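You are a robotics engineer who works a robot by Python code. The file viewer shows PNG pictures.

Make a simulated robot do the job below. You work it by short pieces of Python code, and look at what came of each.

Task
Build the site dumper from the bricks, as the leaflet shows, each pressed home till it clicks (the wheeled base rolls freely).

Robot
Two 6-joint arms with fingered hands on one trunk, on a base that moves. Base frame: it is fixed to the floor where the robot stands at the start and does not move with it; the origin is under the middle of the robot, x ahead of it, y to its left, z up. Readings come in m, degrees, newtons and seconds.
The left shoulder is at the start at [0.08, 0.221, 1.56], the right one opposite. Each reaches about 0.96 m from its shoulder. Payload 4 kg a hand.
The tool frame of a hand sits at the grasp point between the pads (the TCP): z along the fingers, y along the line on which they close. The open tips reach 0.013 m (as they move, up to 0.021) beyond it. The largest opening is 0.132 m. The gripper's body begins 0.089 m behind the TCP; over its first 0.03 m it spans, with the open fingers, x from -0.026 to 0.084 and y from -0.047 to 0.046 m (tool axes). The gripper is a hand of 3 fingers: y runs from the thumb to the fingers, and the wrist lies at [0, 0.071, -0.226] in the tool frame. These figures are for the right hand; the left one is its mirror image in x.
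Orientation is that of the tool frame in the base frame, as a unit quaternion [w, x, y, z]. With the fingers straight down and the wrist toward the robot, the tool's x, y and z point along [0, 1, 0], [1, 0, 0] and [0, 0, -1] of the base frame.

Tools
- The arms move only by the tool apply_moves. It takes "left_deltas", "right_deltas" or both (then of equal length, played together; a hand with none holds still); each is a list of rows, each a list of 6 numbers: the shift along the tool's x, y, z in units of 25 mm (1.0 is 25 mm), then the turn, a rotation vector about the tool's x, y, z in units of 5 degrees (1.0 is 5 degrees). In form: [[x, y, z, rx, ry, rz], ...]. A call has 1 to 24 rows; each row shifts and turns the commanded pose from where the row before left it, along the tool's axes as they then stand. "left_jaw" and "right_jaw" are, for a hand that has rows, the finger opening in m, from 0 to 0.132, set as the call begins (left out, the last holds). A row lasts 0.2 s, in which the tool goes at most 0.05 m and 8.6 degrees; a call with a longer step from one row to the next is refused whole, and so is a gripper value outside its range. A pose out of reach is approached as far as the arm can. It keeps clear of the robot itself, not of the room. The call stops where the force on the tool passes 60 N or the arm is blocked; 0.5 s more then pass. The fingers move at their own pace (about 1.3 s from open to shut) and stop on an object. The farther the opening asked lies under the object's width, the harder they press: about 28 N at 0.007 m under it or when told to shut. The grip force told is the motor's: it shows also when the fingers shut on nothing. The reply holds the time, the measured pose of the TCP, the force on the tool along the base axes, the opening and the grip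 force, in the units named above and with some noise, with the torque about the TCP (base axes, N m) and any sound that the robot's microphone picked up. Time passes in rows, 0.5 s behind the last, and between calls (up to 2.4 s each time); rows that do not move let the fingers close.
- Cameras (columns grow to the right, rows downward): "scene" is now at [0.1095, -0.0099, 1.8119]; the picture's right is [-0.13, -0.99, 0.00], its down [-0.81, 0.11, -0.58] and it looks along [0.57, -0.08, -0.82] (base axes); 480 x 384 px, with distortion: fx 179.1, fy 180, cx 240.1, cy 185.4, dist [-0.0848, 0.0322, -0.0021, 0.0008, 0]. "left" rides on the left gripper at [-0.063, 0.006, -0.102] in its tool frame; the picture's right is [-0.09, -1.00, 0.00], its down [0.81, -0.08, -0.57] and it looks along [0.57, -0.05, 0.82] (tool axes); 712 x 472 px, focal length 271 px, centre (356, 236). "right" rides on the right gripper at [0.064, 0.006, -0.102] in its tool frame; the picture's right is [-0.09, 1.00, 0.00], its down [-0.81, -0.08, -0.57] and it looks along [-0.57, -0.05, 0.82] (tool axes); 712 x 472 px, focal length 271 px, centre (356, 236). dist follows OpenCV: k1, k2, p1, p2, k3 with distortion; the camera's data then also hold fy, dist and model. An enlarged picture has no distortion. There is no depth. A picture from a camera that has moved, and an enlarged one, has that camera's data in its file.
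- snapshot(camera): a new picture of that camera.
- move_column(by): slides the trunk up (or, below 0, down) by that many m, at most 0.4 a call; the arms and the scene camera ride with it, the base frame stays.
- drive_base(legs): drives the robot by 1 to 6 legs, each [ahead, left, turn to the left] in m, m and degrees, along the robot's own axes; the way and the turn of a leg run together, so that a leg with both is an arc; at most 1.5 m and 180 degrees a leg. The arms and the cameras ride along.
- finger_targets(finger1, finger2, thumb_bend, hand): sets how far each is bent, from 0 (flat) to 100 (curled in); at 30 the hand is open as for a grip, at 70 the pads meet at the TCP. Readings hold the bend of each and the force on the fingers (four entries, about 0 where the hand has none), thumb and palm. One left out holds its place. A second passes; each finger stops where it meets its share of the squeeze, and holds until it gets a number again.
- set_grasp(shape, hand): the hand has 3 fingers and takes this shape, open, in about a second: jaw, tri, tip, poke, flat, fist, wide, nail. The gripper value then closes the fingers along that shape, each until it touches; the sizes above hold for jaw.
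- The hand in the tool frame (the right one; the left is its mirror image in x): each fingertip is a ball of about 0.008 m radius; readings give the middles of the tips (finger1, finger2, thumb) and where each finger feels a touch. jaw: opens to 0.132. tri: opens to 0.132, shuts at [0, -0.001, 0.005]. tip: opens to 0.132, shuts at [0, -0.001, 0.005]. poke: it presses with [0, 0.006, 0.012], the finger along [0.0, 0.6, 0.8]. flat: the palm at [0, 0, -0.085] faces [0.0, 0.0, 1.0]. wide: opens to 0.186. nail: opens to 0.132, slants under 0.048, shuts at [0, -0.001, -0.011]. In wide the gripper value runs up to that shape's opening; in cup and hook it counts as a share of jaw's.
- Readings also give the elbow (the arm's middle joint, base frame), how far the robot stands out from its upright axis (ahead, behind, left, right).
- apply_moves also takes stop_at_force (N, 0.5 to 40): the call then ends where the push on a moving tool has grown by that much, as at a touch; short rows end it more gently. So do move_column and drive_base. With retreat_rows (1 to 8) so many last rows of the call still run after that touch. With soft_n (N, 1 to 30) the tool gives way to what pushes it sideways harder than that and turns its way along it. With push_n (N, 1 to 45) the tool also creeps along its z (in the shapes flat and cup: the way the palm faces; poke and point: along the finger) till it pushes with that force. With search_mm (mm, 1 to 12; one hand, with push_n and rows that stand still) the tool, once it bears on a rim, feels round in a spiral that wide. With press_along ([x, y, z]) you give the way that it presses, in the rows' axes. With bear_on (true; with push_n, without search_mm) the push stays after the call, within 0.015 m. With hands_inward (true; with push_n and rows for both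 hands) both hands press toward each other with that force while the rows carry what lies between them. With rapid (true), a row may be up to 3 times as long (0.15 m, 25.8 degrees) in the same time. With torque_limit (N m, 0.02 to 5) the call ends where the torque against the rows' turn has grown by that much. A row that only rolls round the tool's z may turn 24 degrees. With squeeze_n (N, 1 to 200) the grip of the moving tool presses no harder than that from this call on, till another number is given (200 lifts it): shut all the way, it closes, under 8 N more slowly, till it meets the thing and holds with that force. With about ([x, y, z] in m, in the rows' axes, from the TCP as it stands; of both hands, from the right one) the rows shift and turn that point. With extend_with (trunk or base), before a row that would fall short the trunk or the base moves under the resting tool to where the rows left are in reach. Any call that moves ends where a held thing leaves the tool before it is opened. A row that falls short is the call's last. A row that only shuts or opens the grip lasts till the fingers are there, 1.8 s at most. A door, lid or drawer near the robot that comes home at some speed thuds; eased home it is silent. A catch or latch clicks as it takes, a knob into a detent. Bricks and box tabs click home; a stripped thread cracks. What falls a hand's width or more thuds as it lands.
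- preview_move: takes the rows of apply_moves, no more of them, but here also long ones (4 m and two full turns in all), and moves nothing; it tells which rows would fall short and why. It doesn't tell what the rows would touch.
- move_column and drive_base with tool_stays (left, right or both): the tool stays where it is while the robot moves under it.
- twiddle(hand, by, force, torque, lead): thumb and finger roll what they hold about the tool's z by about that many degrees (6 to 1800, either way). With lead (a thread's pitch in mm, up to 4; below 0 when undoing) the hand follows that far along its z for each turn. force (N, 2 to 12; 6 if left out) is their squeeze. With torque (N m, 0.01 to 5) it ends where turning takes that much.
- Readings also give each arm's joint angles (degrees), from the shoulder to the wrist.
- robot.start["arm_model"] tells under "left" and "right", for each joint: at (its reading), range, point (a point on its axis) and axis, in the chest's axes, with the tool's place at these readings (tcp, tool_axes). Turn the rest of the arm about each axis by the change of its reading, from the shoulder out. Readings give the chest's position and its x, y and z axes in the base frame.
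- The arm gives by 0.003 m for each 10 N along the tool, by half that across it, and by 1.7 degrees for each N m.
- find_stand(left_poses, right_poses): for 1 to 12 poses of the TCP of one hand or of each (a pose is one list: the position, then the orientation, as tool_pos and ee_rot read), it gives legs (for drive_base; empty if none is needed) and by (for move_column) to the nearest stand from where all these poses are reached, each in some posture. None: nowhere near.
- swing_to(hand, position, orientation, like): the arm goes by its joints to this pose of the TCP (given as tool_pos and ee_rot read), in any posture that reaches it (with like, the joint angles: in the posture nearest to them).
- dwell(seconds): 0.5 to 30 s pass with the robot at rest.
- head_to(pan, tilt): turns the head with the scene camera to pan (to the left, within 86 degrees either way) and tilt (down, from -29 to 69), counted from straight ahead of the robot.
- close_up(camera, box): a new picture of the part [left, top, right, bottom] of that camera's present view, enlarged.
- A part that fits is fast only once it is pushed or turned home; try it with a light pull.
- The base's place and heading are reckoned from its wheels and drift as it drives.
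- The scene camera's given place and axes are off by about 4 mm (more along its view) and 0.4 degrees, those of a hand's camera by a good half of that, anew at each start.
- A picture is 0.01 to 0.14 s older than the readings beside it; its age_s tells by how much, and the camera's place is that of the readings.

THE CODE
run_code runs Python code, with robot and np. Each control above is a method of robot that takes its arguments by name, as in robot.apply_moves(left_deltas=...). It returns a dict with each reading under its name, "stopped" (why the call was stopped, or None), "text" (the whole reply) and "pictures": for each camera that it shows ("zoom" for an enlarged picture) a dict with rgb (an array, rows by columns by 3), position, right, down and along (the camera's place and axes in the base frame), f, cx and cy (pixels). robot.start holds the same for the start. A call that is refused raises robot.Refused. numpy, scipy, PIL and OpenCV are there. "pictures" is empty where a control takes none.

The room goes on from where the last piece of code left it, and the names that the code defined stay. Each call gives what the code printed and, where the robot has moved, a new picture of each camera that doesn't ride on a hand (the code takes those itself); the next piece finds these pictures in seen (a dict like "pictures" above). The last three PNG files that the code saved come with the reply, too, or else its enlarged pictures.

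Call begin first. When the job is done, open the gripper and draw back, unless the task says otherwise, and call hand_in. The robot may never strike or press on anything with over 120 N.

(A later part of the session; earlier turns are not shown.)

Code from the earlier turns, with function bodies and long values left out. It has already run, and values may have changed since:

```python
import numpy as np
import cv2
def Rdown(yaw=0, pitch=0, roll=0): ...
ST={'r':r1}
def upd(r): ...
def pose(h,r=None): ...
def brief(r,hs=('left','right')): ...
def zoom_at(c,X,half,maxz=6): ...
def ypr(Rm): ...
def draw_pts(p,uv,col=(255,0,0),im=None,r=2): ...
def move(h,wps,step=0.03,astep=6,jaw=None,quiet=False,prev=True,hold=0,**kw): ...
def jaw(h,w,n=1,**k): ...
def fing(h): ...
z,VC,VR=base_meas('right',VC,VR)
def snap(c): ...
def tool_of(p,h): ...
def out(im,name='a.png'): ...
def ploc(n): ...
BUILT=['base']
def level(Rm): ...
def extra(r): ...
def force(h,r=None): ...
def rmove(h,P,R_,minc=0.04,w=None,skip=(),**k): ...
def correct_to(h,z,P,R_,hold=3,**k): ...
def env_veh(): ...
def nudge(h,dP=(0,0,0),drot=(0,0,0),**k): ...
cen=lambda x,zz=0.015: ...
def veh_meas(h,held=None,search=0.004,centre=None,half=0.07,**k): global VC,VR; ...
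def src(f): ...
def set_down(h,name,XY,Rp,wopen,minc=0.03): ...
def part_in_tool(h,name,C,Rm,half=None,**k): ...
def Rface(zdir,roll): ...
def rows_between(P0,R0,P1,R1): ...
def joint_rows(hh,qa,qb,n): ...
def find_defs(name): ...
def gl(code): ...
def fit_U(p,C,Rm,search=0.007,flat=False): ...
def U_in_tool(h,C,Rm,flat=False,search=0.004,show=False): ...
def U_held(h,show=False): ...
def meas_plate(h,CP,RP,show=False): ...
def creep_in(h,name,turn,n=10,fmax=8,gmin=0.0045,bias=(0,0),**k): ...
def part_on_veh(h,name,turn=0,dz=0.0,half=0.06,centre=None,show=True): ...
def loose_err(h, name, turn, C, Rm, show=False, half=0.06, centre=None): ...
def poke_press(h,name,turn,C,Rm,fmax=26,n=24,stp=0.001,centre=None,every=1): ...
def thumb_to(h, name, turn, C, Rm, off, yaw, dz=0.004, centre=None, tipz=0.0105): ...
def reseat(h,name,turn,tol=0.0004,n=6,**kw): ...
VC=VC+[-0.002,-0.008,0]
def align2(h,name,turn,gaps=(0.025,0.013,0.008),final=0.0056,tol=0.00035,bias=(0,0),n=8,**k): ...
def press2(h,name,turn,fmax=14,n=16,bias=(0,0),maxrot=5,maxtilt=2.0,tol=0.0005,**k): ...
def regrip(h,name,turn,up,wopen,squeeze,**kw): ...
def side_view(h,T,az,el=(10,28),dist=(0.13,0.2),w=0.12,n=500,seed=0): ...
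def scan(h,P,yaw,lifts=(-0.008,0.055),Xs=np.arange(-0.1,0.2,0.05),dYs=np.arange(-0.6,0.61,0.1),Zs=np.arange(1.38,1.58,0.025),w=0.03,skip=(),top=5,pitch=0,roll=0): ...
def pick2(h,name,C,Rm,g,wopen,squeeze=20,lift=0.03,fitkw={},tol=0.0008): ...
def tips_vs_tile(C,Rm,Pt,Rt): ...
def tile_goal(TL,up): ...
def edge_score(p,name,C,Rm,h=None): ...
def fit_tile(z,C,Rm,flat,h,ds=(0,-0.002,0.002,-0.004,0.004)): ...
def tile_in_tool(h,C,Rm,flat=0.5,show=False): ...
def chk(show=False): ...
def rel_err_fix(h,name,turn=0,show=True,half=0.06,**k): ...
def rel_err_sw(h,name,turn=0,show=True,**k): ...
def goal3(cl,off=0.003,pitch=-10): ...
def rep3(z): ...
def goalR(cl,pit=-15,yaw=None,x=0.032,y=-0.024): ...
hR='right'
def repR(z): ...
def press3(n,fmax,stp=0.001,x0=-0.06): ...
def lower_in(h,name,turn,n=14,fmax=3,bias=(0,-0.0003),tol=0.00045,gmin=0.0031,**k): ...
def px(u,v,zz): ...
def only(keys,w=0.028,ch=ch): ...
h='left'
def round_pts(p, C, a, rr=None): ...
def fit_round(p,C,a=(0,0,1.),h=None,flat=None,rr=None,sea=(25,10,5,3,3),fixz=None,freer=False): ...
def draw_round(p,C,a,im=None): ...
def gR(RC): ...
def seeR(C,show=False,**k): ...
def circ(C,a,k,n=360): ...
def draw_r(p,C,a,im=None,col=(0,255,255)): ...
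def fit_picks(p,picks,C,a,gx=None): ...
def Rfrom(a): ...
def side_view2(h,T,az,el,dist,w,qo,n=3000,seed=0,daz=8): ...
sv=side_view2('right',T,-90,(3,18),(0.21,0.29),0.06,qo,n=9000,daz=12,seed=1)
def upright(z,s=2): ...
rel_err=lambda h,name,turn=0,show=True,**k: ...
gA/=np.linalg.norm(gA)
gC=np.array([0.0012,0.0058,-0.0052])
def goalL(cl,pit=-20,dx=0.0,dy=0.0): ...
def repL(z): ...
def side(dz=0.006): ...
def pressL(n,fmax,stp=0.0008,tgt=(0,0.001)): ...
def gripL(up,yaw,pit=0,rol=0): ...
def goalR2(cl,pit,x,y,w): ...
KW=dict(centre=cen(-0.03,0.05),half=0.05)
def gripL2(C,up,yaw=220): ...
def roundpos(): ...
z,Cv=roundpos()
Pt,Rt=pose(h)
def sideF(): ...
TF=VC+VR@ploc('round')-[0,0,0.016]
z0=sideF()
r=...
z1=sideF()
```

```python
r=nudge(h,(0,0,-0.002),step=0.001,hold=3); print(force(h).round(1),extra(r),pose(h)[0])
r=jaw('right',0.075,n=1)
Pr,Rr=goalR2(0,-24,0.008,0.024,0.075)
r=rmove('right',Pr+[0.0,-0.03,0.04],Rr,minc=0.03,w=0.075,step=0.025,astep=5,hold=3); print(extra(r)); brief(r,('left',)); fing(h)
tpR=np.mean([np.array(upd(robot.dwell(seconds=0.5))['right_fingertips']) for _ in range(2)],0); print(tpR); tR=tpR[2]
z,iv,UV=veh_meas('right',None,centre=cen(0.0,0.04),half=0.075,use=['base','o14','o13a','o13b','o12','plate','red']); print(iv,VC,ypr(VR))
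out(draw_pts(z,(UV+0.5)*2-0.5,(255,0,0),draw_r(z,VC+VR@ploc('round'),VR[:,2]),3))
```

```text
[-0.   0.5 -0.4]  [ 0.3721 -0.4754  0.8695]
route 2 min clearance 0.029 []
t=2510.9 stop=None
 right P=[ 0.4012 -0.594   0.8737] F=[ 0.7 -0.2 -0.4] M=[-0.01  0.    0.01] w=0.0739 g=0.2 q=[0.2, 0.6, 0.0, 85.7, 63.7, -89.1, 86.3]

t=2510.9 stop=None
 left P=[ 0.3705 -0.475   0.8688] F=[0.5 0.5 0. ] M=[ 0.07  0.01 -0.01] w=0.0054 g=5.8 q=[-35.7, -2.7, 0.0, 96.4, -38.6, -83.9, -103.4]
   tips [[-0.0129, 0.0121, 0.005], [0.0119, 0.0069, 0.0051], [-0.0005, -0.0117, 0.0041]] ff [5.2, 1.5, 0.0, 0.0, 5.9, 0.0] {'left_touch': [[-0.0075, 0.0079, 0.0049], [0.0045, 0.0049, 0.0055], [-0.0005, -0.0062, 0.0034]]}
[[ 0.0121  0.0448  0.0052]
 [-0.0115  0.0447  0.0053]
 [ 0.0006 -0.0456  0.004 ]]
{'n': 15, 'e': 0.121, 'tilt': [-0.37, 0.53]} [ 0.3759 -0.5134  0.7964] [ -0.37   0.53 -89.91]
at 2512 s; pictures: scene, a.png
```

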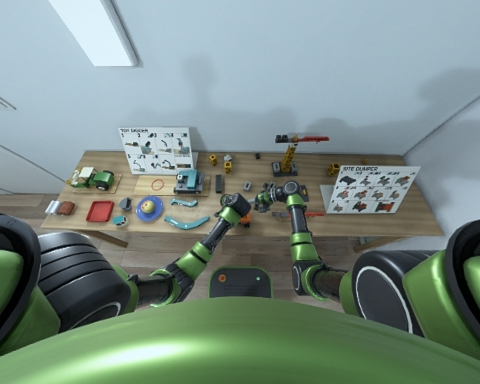

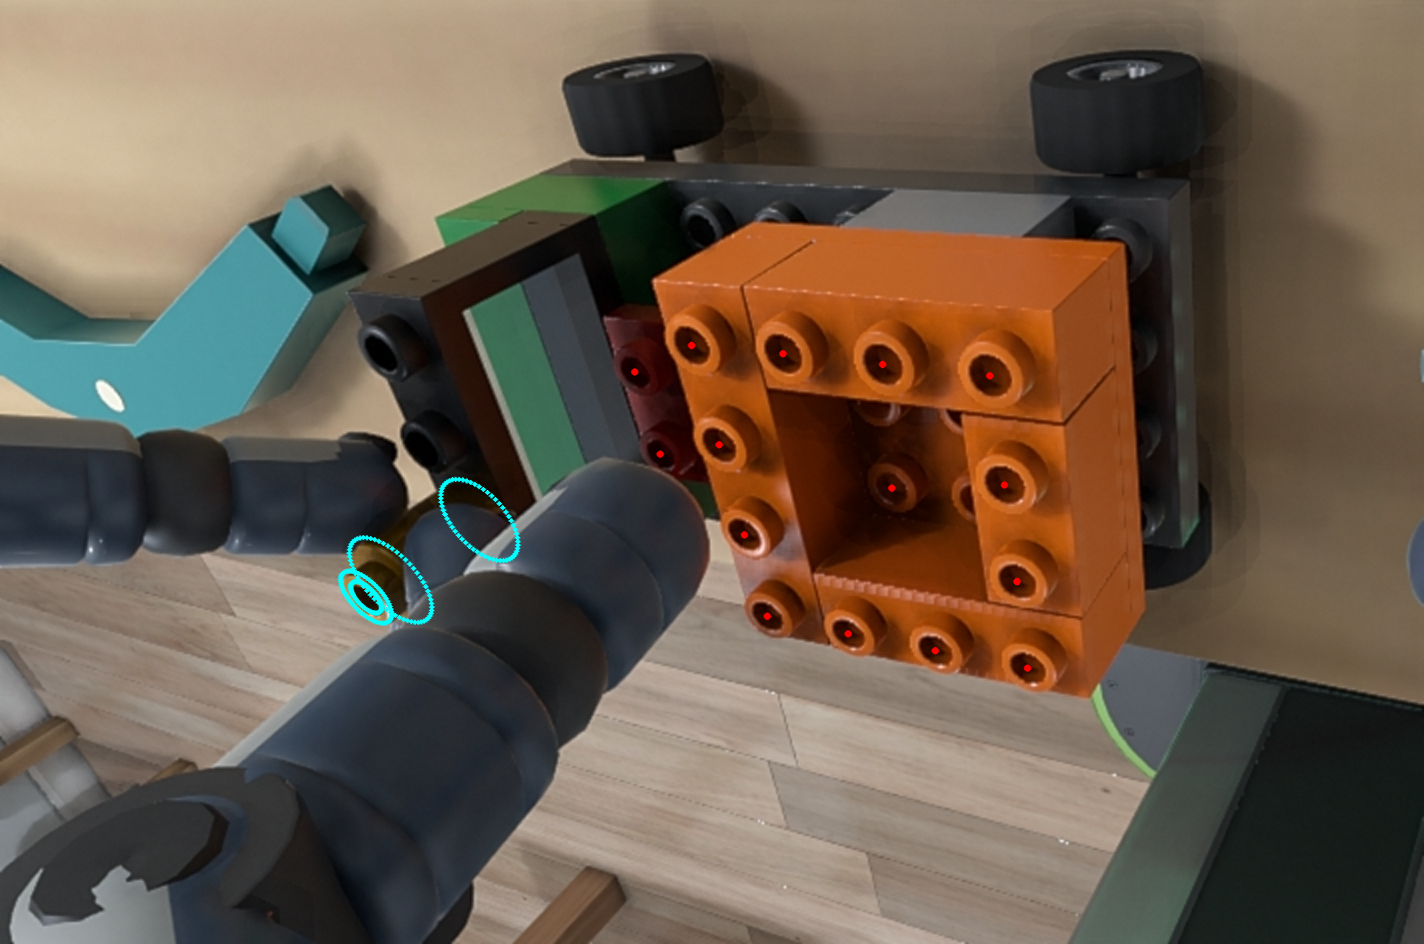

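```python
KR=dict(centre=cen(0.015,0.04),half=0.065,use=['base','o14','o13a','o13b','o12','plate','red'])
def goalR3(cl):
    Rg=Rdown(ypr(VR)[2],-24); return VC+VR@np.array([0.008,0.024,0.0448+0.0075+cl])-Rg@tR,Rg
Pg,Rg=goalR3(0.016); r=move(hR,[(Pg+[0,0,0.012],Rg),(Pg,Rg)],step=0.008,hold=3,stop_at_force=2.5); print(extra(r))
for cl in (0.007,0.003):
    z,iv,UV=veh_meas(hR,None,**KR); repR(z)
    Pg,Rg=goalR3(cl); r=correct_to(hR,z,Pg,Rg,step=0.004,stop_at_force=2.5); print(r['stopped'],force(hR).round(1),extra(r))
for i in range(14):
    r=nudge(hR,(0,0,-0.001),hold=2); F=force(hR); print(i,F.round(1),'L',force(h).round(1),extra(r),r['right_finger forces'][4],r['left_finger forces'])
    if F[2]>1.5: z,iv,UV=veh_meas(hR,None,**KR); repR(z)
    if F[2]>10 or extra(r): break
out(draw_pts(z,(UV+0.5)*2-0.5,(255,0,0),draw_r(z,VC+VR@ploc('round'),VR[:,2]),3))
Pt,Rt=pose(h); zl=zoom_at(h,Pt+Rt@[0,0,0.004],0.028); out(cv2.resize(zl['rgb'],None,fx=2,fy=2,interpolation=cv2.INTER_CUBIC),'b.png')
```

```text
t=2514.5 stop=None
 right P=[ 0.3998 -0.565   0.8519] F=[ 0.2  0.4 -1. ] M=[ 0.01 -0.01 -0.01] w=0.0739 g=0.1 q=[-4.4, 0.8, 0.0, 81.5, 64.3, -82.6, 84.6]

   R thumb in vehicle [6.0, 22.4, 69.1] veh [ 0.3754 -0.5141  0.7955] [ -0.13   0.58 -89.75]
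None [0.5 0.6 0.3] heard: pop
   R thumb in vehicle [7.7, 24.7, 59.4] veh [ 0.3757 -0.5149  0.7956] [ -0.13   0.43 -89.59]
None [ 0.2  0.4 -1.1] 
0 [ 0.5  0.4 -0.2] L [-0.2 -0.4  0.1]  0.3 [5.7, 1.8, 0.0, 0.0, 6.2, 0.1]
1 [ 0.6 -0.1  0.8] L [ 0.5  0.5 -0.2]  0.5 [5.7, 1.7, 0.0, 0.0, 6.2, 0.0]
2 [ 0.5 -1.2  1.6] L [-0.6  0.2 -0.4]  1.4 [5.9, 1.4, 0.0, 0.0, 6.2, 0.1]
   R thumb in vehicle [8.1, 23.1, 52.1] veh [ 0.3755 -0.5151  0.7962] [ -0.16   0.3  -89.54]
3 [-1.  -1.1  2.7] L [-0.2  0.5  0. ]  2.8 [5.9, 1.5, 0.0, 0.1, 6.1, 0.0]
   R thumb in vehicle [8.1, 23.5, 51.7] veh [ 0.3737 -0.5139  0.7954] [ -0.34   0.08 -89.43]
4 [-1.1 -0.1  5. ] L [ 0.4  1.  -0.3]  4.8 [5.9, 1.6, 0.0, 0.1, 6.2, 0.0]
   R thumb in vehicle [8.6, 23.8, 51.1] veh [ 0.3762 -0.5148  0.7954] [ -0.29   0.15 -89.45]
5 [-1.3 -0.9  5.6] L [1.1 1.3 0.1]  5.2 [5.7, 1.5, 0.0, 0.0, 6.2, 0.0]
   R thumb in vehicle [7.9, 24.0, 51.0] veh [ 0.377  -0.514   0.7958] [ -0.23   0.11 -89.45]
6 [-0.9 -0.6  6.7] L [-0.2 -0.6  0.3]  6.1 [5.8, 1.6, 0.0, 0.0, 6.1, 0.1]
   R thumb in vehicle [8.0, 23.8, 50.8] veh [ 0.3769 -0.514   0.7957] [ -0.17   0.06 -89.44]
7 [-0.8  0.2  7.1] L [-0.5  0.4 -0.4]  7.0 [5.4, 1.5, 0.0, 0.1, 5.3, 0.0]
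   R thumb in vehicle [8.1, 23.8, 50.8] veh [ 0.3756 -0.513   0.7948] [ -0.18   0.02 -89.49]
8 [-0.4 -0.6  9.5] L [-0.3  0.7 -0.1]  8.9 [5.6, 1.5, 0.0, 0.0, 5.3, 0.1]
   R thumb in vehicle [8.4, 23.9, 50.8] veh [ 0.3773 -0.514   0.7949] [ -0.17   0.07 -89.53]
9 [-2.8  0.1 11.4] L [1.1 0.1 0.3]  11.0 [5.3, 1.6, 0.1, 0.0, 5.5, 0.0]
   R thumb in vehicle [8.5, 24.3, 50.4] veh [ 0.3774 -0.5152  0.7959] [ -0.25  -0.03 -89.53]
at 2525 s; pictures: scene, a.png, b.png
```

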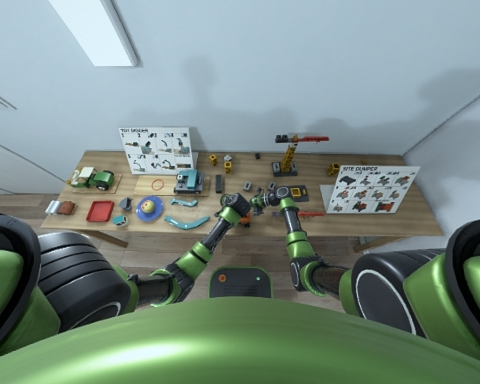

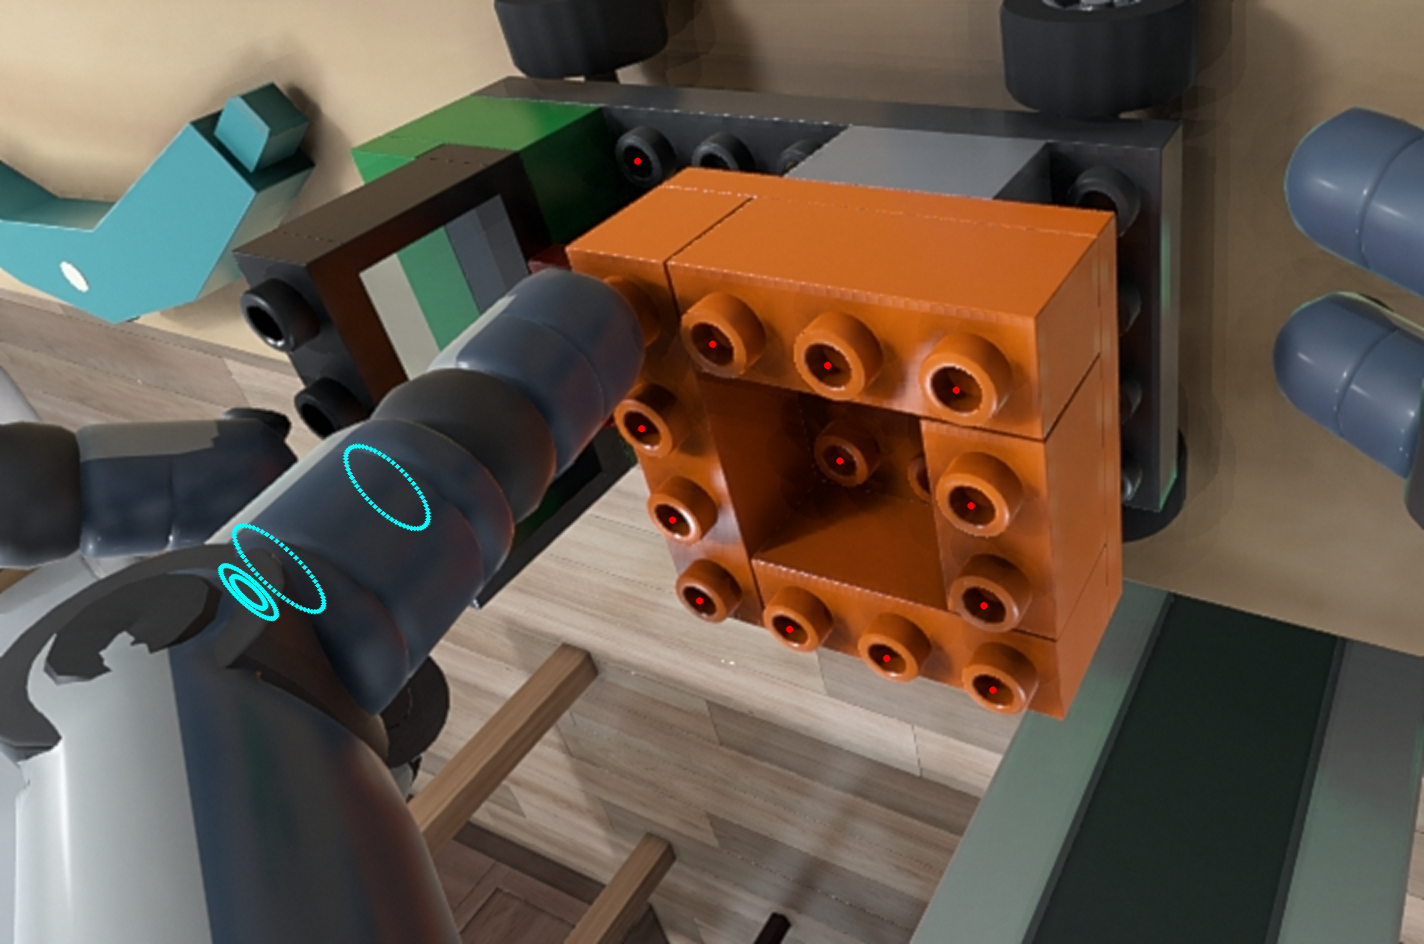

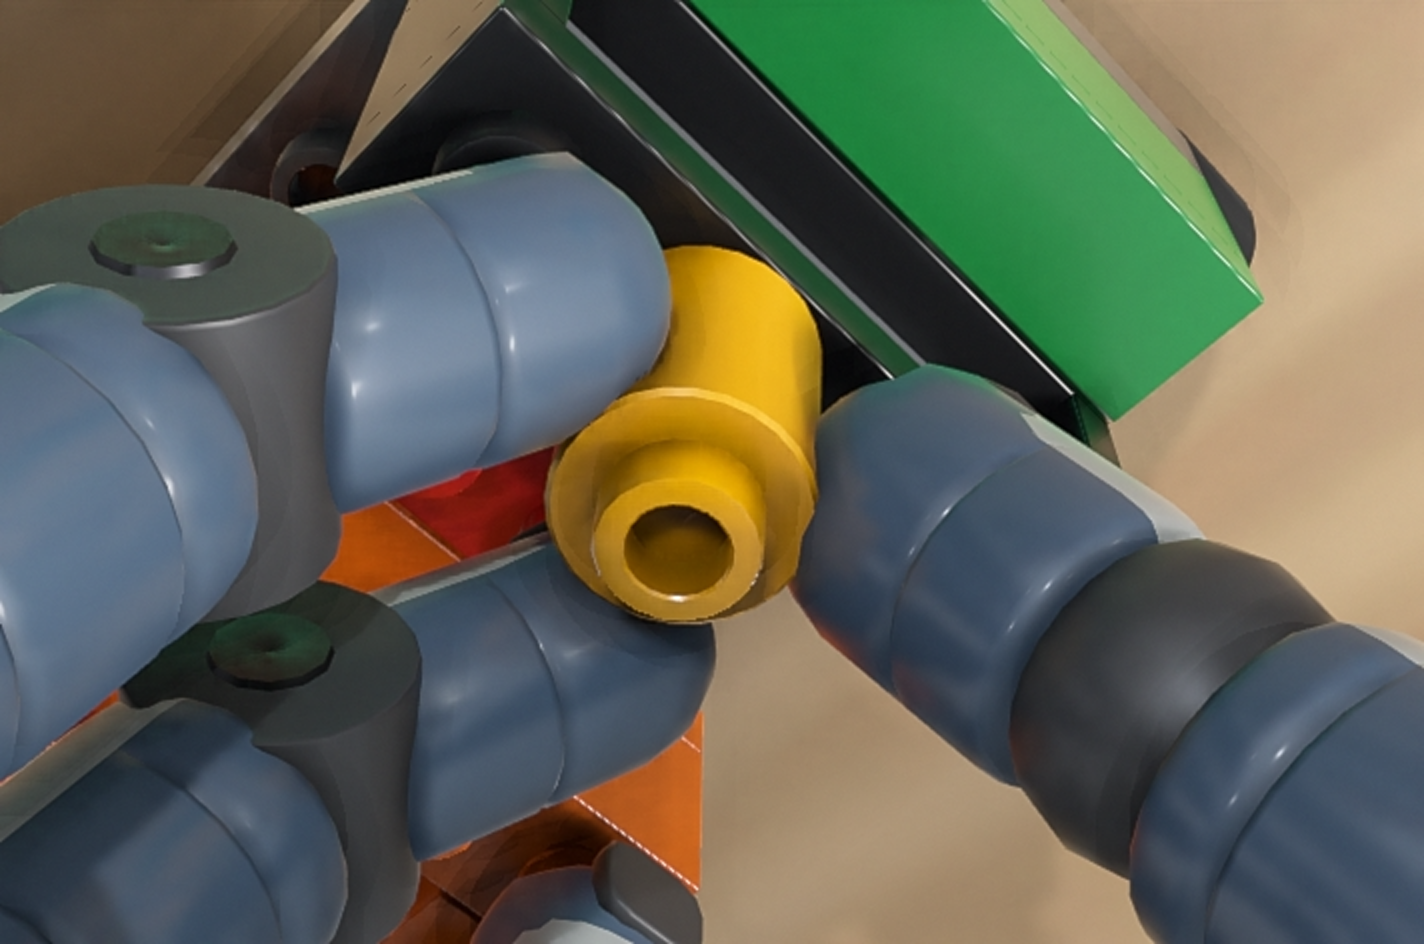

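```python
SOUNDS=[]
def meas_round(show=False):
    global gC,gA
    Pt,Rt=pose(h); z2=zoom_at(h,Pt+Rt@gC,0.022); Pt,Rt=tool_of(z2,h); C1,a1,info=fit_round(z2,Pt+Rt@gC,Rt@gA,h=h,sea=(10,5,3,3)); 
    gc,ga=Rt.T@(C1-Pt),Rt.T@a1
    print('   round in tool',(gc*1000).round(2),ga.round(3),info['n0'],info['n1'],info['e'],'TCP',Pt)
    if show: out(draw_r(z2,C1,a1),'b.png')
    return gc,ga
gC=np.array([-0.0005,0.0022,-0.005]); gA=np.array([0,0.02,-1.]); gA/=np.linalg.norm(gA)
gc,ga=meas_round(True)
Pt,Rt=pose(h); TF2=Pt+Rt@[0,0,0.008]
z0=zoom_at(h,TF2,0.032); P0=tool_of(z0,h)[0]
for i in range(8):
    r=nudge(h,(0,0,0.0008),hold=3); print(i,'L',force(h).round(1),'R',force(hR).round(1),r[h+'_finger forces'],r[h+'_grip_width'],extra(r))
    gc,ga=meas_round()
    z1=zoom_at(h,TF2,0.032); dz=tool_of(z1,h)[0][2]-P0[2]; print('   dz',round(dz*1000,2))
    if dz>0.0028 or force(h)[2]<-5: break
out(cv2.resize(z0['rgb'],None,fx=2,fy=2,interpolation=cv2.INTER_CUBIC),'a.png'); out(cv2.resize(z1['rgb'],None,fx=2,fy=2,interpolation=cv2.INTER_CUBIC),'c.png')
z,iv,UV=veh_meas(hR,None,**KR); repR(z)
```

```text
round in tool [-1.42  2.3  -5.97] [-0.009  0.04  -0.999] 20 24 0.046 TCP [ 0.3703 -0.4747  0.8701]
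0 L [-0.4 -1.2 -0.6] R [-1.4  0.9 10.5] [5.2, 1.9, 0.0, 0.0, 5.1, 0.0] 0.0054 
   round in tool [-1.48  2.33 -5.88] [-0.019  0.037 -0.999] 21 24 0.045 TCP [ 0.3712 -0.4744  0.869 ]
   dz -1.04
1 L [-0.3 -1.5 -1.5] R [-1.6  0.8 11.5] [5.3, 1.9, 0.1, 0.1, 4.8, 0.0] 0.0054 
   round in tool [-1.09  2.2  -5.12] [-0.027  0.021 -0.999] 23 24 0.064 TCP [ 0.3722 -0.4739  0.8705]
   dz 0.46
2 L [ 0.1 -0.2 -3.1] R [-1.1  0.9 11.5] [5.0, 1.9, 0.0, 0.1, 5.0, 0.1] 0.0054 
   round in tool [-1.36  2.28 -5.54] [-0.029  0.03  -0.999] 20 24 0.039 TCP [ 0.3716 -0.4735  0.872 ]
   dz 1.89
3 L [0.2 1.1 0.5] R [-2.4  0.2 11.3] [5.6, 1.7, 0.0, 0.0, 5.5, 0.0] 0.0057 
   round in tool [-1.09  2.28 -5.82] [-0.     0.038 -0.999] 21 24 0.05 TCP [ 0.3711 -0.4741  0.8735]
   dz 3.45
   R thumb in vehicle [8.5, 24.5, 50.8] veh [ 0.3772 -0.5152  0.7957] [ -0.25  -0.01 -89.57]
at 2530 s; pictures: scene, b.png, a.png, c.png
```

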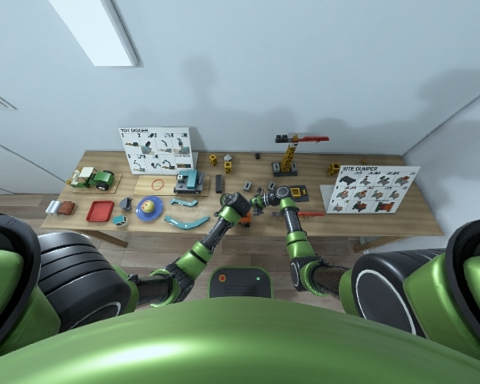

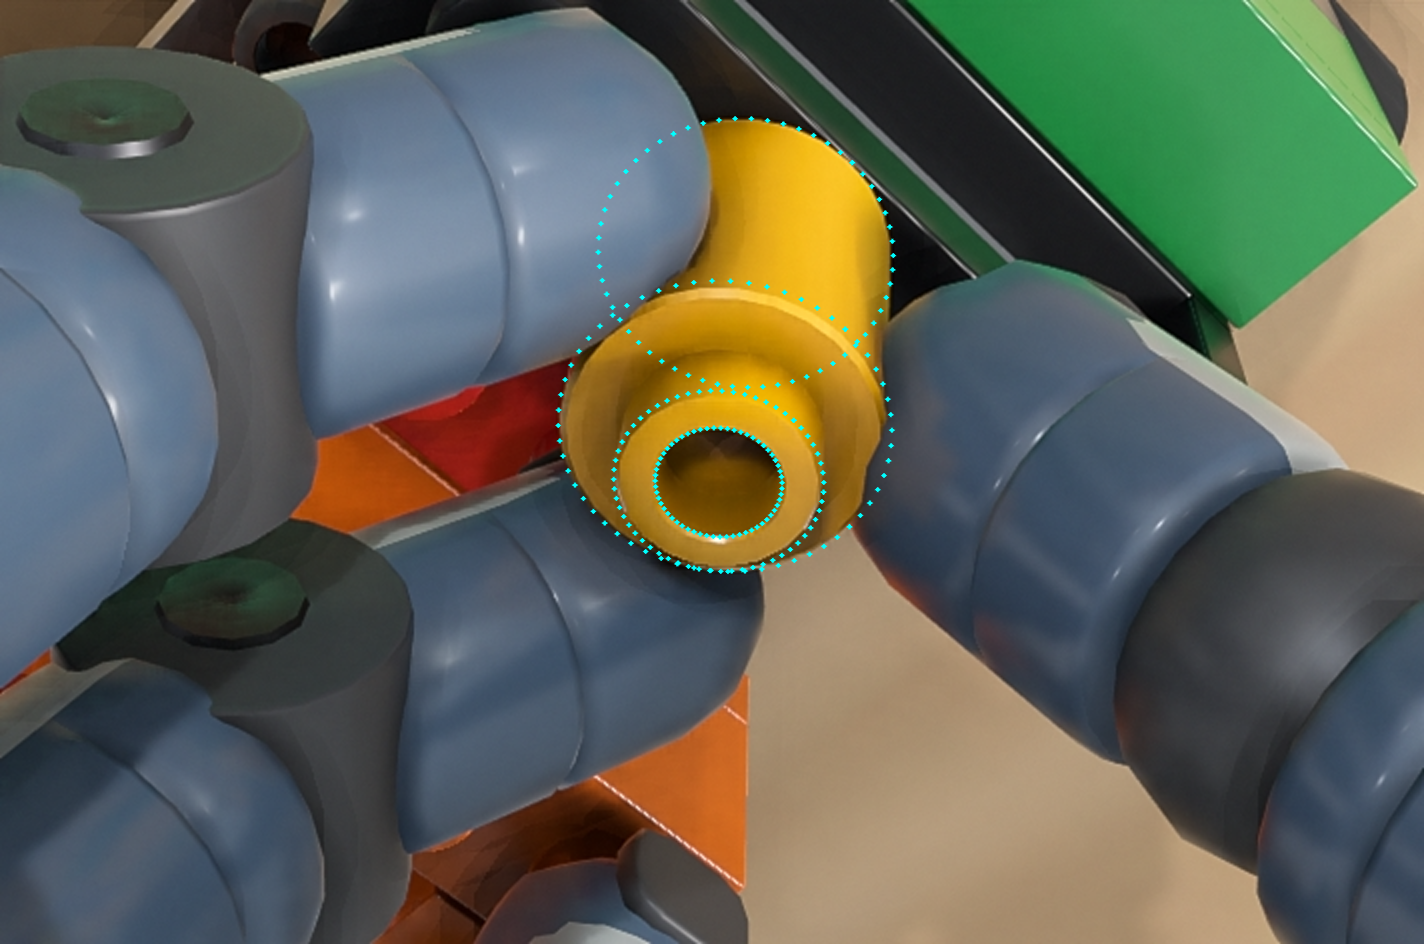

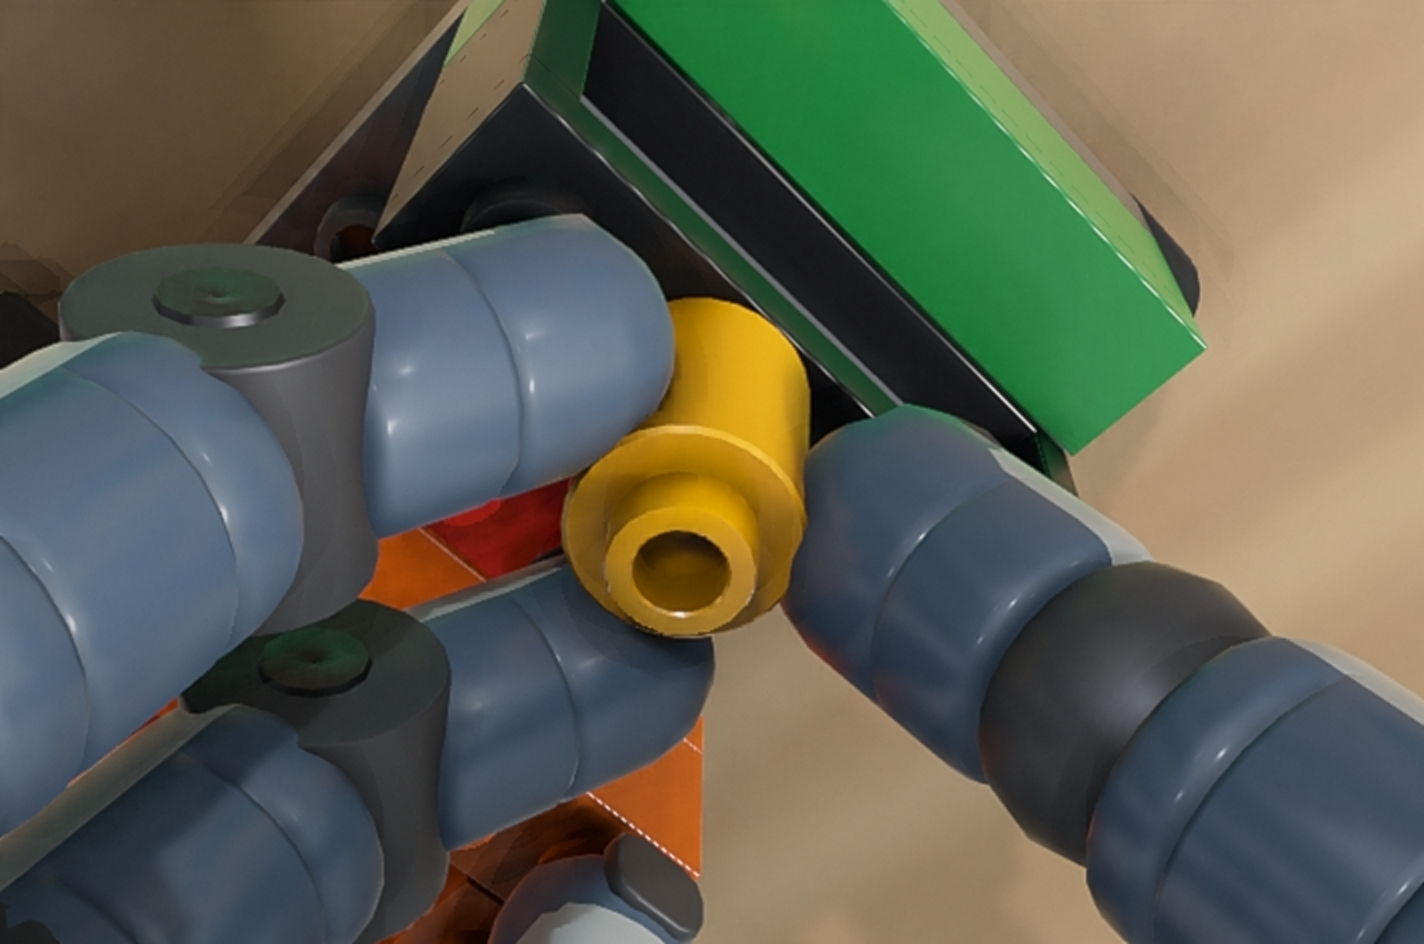

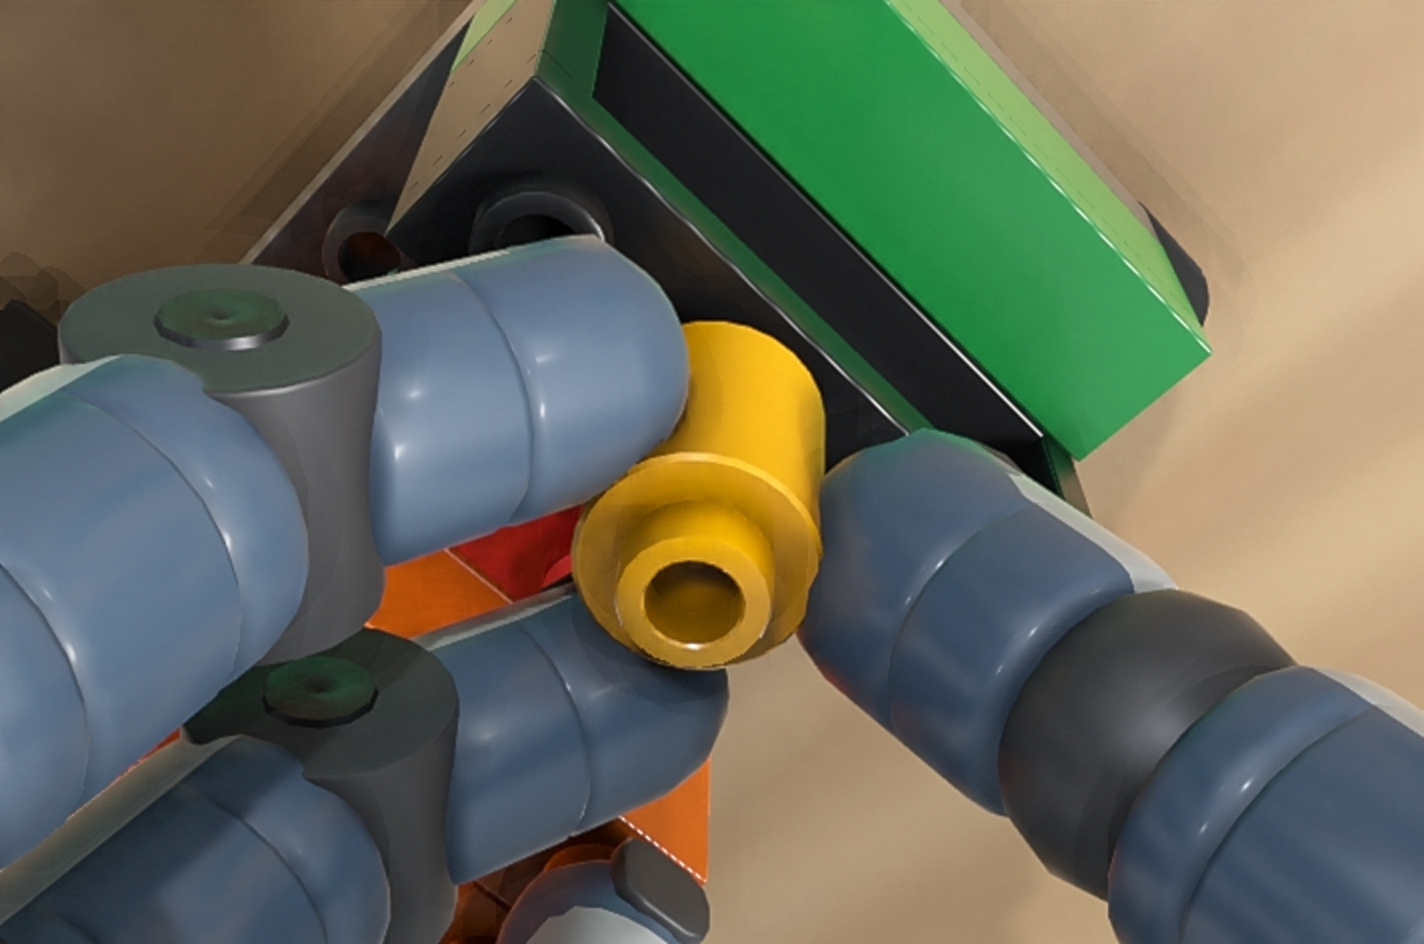

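```python
def zmean(n=3):
    return np.mean([tool_of(snap(h),h)[0][2] for _ in range(n)])
print('z',zmean())
for i in range(7):
    r=nudge(h,(0,0,-0.0007),hold=3); F=force(h); zz_=zmean(); print(i,'L',F.round(1),'R',force(hR).round(1),r[h+'_finger forces'],extra(r),'z',round(zz_,4))
    gc,ga=meas_round()
    if extra(r) or F[2]>4.2 or zz_<0.8713: break
z1=zoom_at(h,TF2,0.032); out(cv2.resize(z1['rgb'],None,fx=2,fy=2,interpolation=cv2.INTER_CUBIC),'c.png')
```

```text
z 0.8735128364158758
0 L [ 0.2 -0.4 -0.2] R [-2.   0.  11.3] [5.7, 1.7, 0.1, 0.0, 5.7, 0.0]  z 0.8733
   round in tool [-1.53  2.15 -6.48] [-0.019  0.023 -1.   ] 22 24 0.04 TCP [ 0.371  -0.4737  0.8733]
1 L [-0.3 -1.3  1.4] R [-2.4  1.6 10.8] [6.0, 1.9, 0.0, 0.0, 5.3, 0.1]  z 0.8716
   round in tool [-1.08  2.11 -5.81] [-0.012  0.013 -1.   ] 25 24 0.054 TCP [ 0.3713 -0.4736  0.8716]
2 L [ 0.7 -1.   2.8] R [-2.7  0.5 10.9] [6.4, 1.9, 0.0, 0.0, 5.9, 0.0]  z 0.8707
   round in tool [-1.03  2.02 -6.05] [-0.018  0.01  -1.   ] 27 24 0.061 TCP [ 0.3704 -0.4738  0.8707]
at 2534 s; pictures: scene, c.png
```

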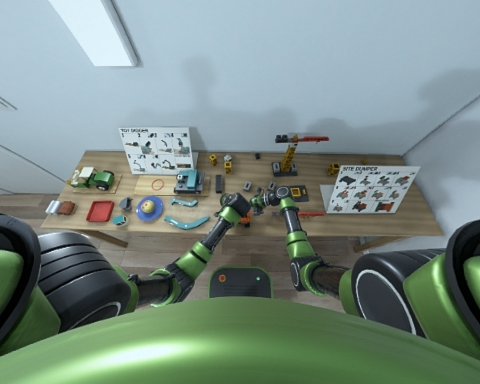

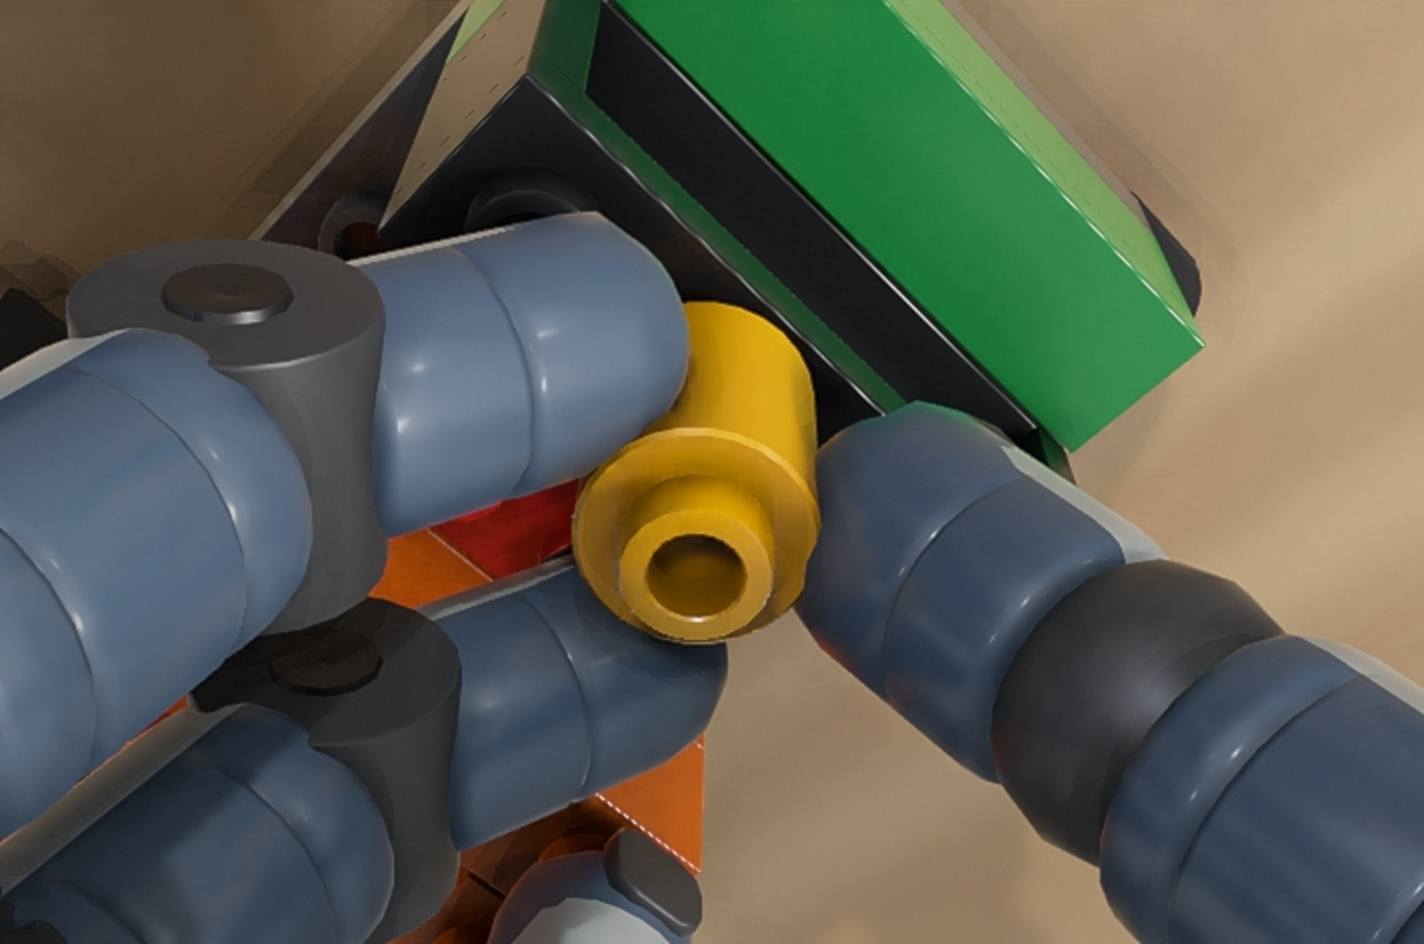

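```python
_upd0=upd
def upd(r):
    for l in r.get('text','').split('\n'):
        if 'heard' in l: SOUNDS.append((r['clock'],l)); print('   ***',r['clock'],l)
    return _upd0(r)
for w in (0.009,0.013,0.018,0.026):
    r=jaw(h,w,n=2); print(w,r[h+'_grip_width'],force(h).round(1),r[h+'_finger forces'])
z2,C1,a1=seeR(pose(h)[0]+pose(h)[1]@gC,show=True)
if max(r[h+'_finger forces'])<1:
    r=nudge(h,(0,0,0.022),step=0.004,hold=0,stop_at_force=2.5); print(r['stopped'])
    r=nudge(h,(0,0.015,0.02),step=0.01,hold=3)
    for k in range(10):
        if force(hR)[2]<1.0 and ST['r']['right_finger forces'][4]<0.5: break
        r=nudge(hR,(0,0,0.0012),hold=1)
    r=nudge(hR,(0,0,0.008),step=0.003,hold=0); r=nudge(hR,(0,-0.02,0.035),step=0.01,hold=3)
    z,iv,UV=veh_meas(h,None,centre=cen(-0.03,0.05),half=0.05,use=[b for b in BUILT if b!='round']); print(iv,VC,ypr(VR))
    z2,C1,a1=seeR(VC+VR@ploc('round')+[0,0,0.0015],show=True); print(((C1-VC)@VR-ploc('round'))*1000,a1@VR)
print(SOUNDS)
```

```text
0.009 0.0082 [-1.  -0.1  1.2] [0.9, 0.7, 0.0, 0.1, 0.3, 0.0]
0.013 0.0122 [-0.3 -0.1  0.3] [0.1, 0.0, 0.0, 0.0, 0.0, 0.0]
0.018 0.017 [ 0.3  0.3 -0.5] [0.0, 0.0, 0.1, 0.0, 0.0, 0.0]
0.026 0.0247 [-0.  -0.6 -0.3] [0.0, 0.0, 0.0, 0.0, 0.1, 0.0]
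round [ 0.3687 -0.4731  0.8789] [-0.005  0.037  0.999] in tool [-2.42  1.95 -8.61] [-0.034 -0.014 -0.999] {'n0': 61, 'n1': 24, 'e': 0.037, 'r': [np.float64(7.88), np.float64(2.88)]}
None
POOR vehicle fit {'n': 2, 'e': 0.0}
{'n': 2, 'e': 0.0, 'tilt': [-0.25, -0.01]} [ 0.3772 -0.5152  0.7957] [ -0.25  -0.01 -89.57]
round [ 0.3691 -0.473   0.8789] [-0.001  0.033  0.999] in tool [ 9.61 11.75 33.41] [-0.029 -0.016 -0.999] {'n0': 41, 'n1': 24, 'e': 0.018, 'r': [np.float64(7.88), np.float64(2.88)]}
[-2.2397 -0.2067  6.4005] [-0.0325 -0.0048  0.9995]
[]
at 2549 s; pictures: scene, a.png
```

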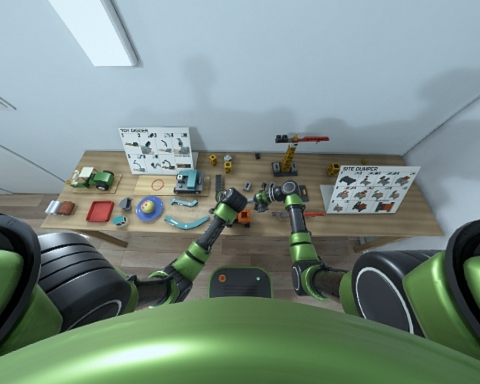

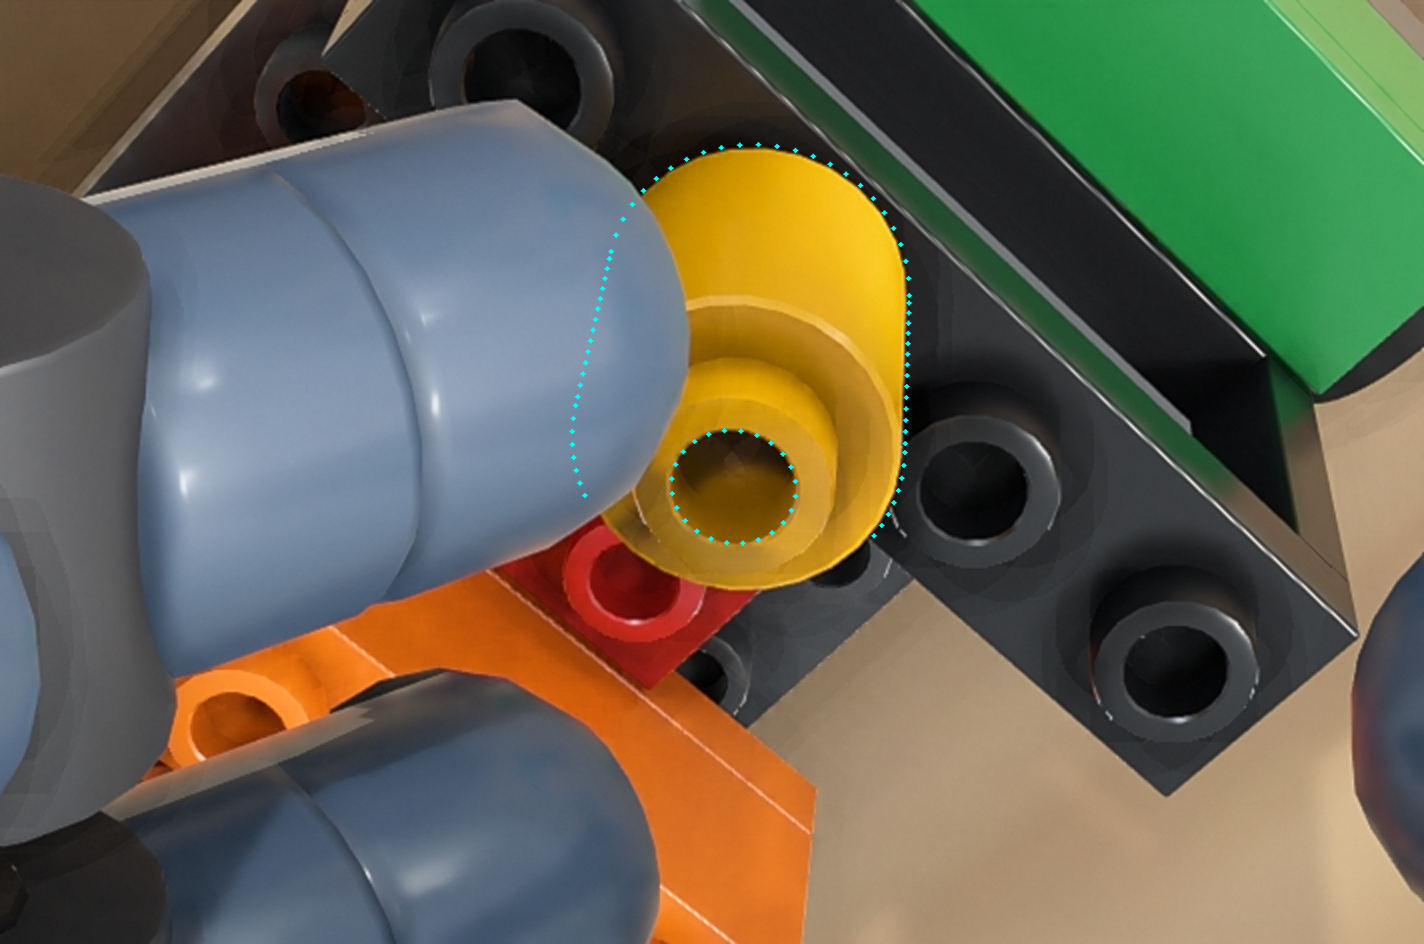

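```python
r=nudge(h,(0,0.03,0.06),step=0.02,hold=0)
r=jaw('right',0.06,n=1)
r=rmove('right',sv[1],sv[2],minc=0.03,w=0.06,step=0.03,astep=6,hold=2,quiet=True); print(r['stopped'])
r=jaw(h,0.04,n=1,squeeze_n=200)
VR=level(VR); env_veh()
Pg,Rg=goalL(0.05); r=rmove(h,Pg,Rg,minc=0.035,w=0.04,step=0.03,astep=6,hold=3)
tpL=np.mean([np.array(upd(robot.dwell(seconds=0.5))[h+'_fingertips']) for _ in range(3)],0); tL=tpL[2]; print(tpL)
KW=dict(centre=cen(-0.02,0.045),half=0.06,use=['win','red','o14','o13a','o13b','base'])
z,iv,UV=veh_meas(h,None,search=0.006,**KW); repL(z); print(iv); out(draw_pts(z,(UV+0.5)*2-0.5,(255,0,0),draw_r(z,VC+VR@ploc('round'),VR[:,2]),3))
zr=side(0.012); print(SOUNDS)
```

```text
route 3 min clearance 0.030 [[0.317, -0.643, 0.871]]
None
route 2 min clearance 0.035 []
t=2573.2 stop=None
 left P=[ 0.3671 -0.4462  0.9242] F=[ 1.2 -0.3  0. ] M=[ 0.01 -0.02  0.03] w=0.0381 g=0.1 q=[0.6, -5.8, 0.0, 102.6, 60.0, -93.8, 95.6]
[[-0.0121  0.028   0.0053]
 [ 0.012   0.0277  0.0055]
 [-0.0006 -0.0288  0.0047]]
   thumb vs stud [0.8, 0.28, 56.38] veh [ 0.3758 -0.5164  0.7979] [  0.09  -0.45 -89.59]
{'n': 14, 'e': 0.228, 'tilt': [0.09, -0.45]}
[]
at 2575 s; pictures: scene, a.png, c.png
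```

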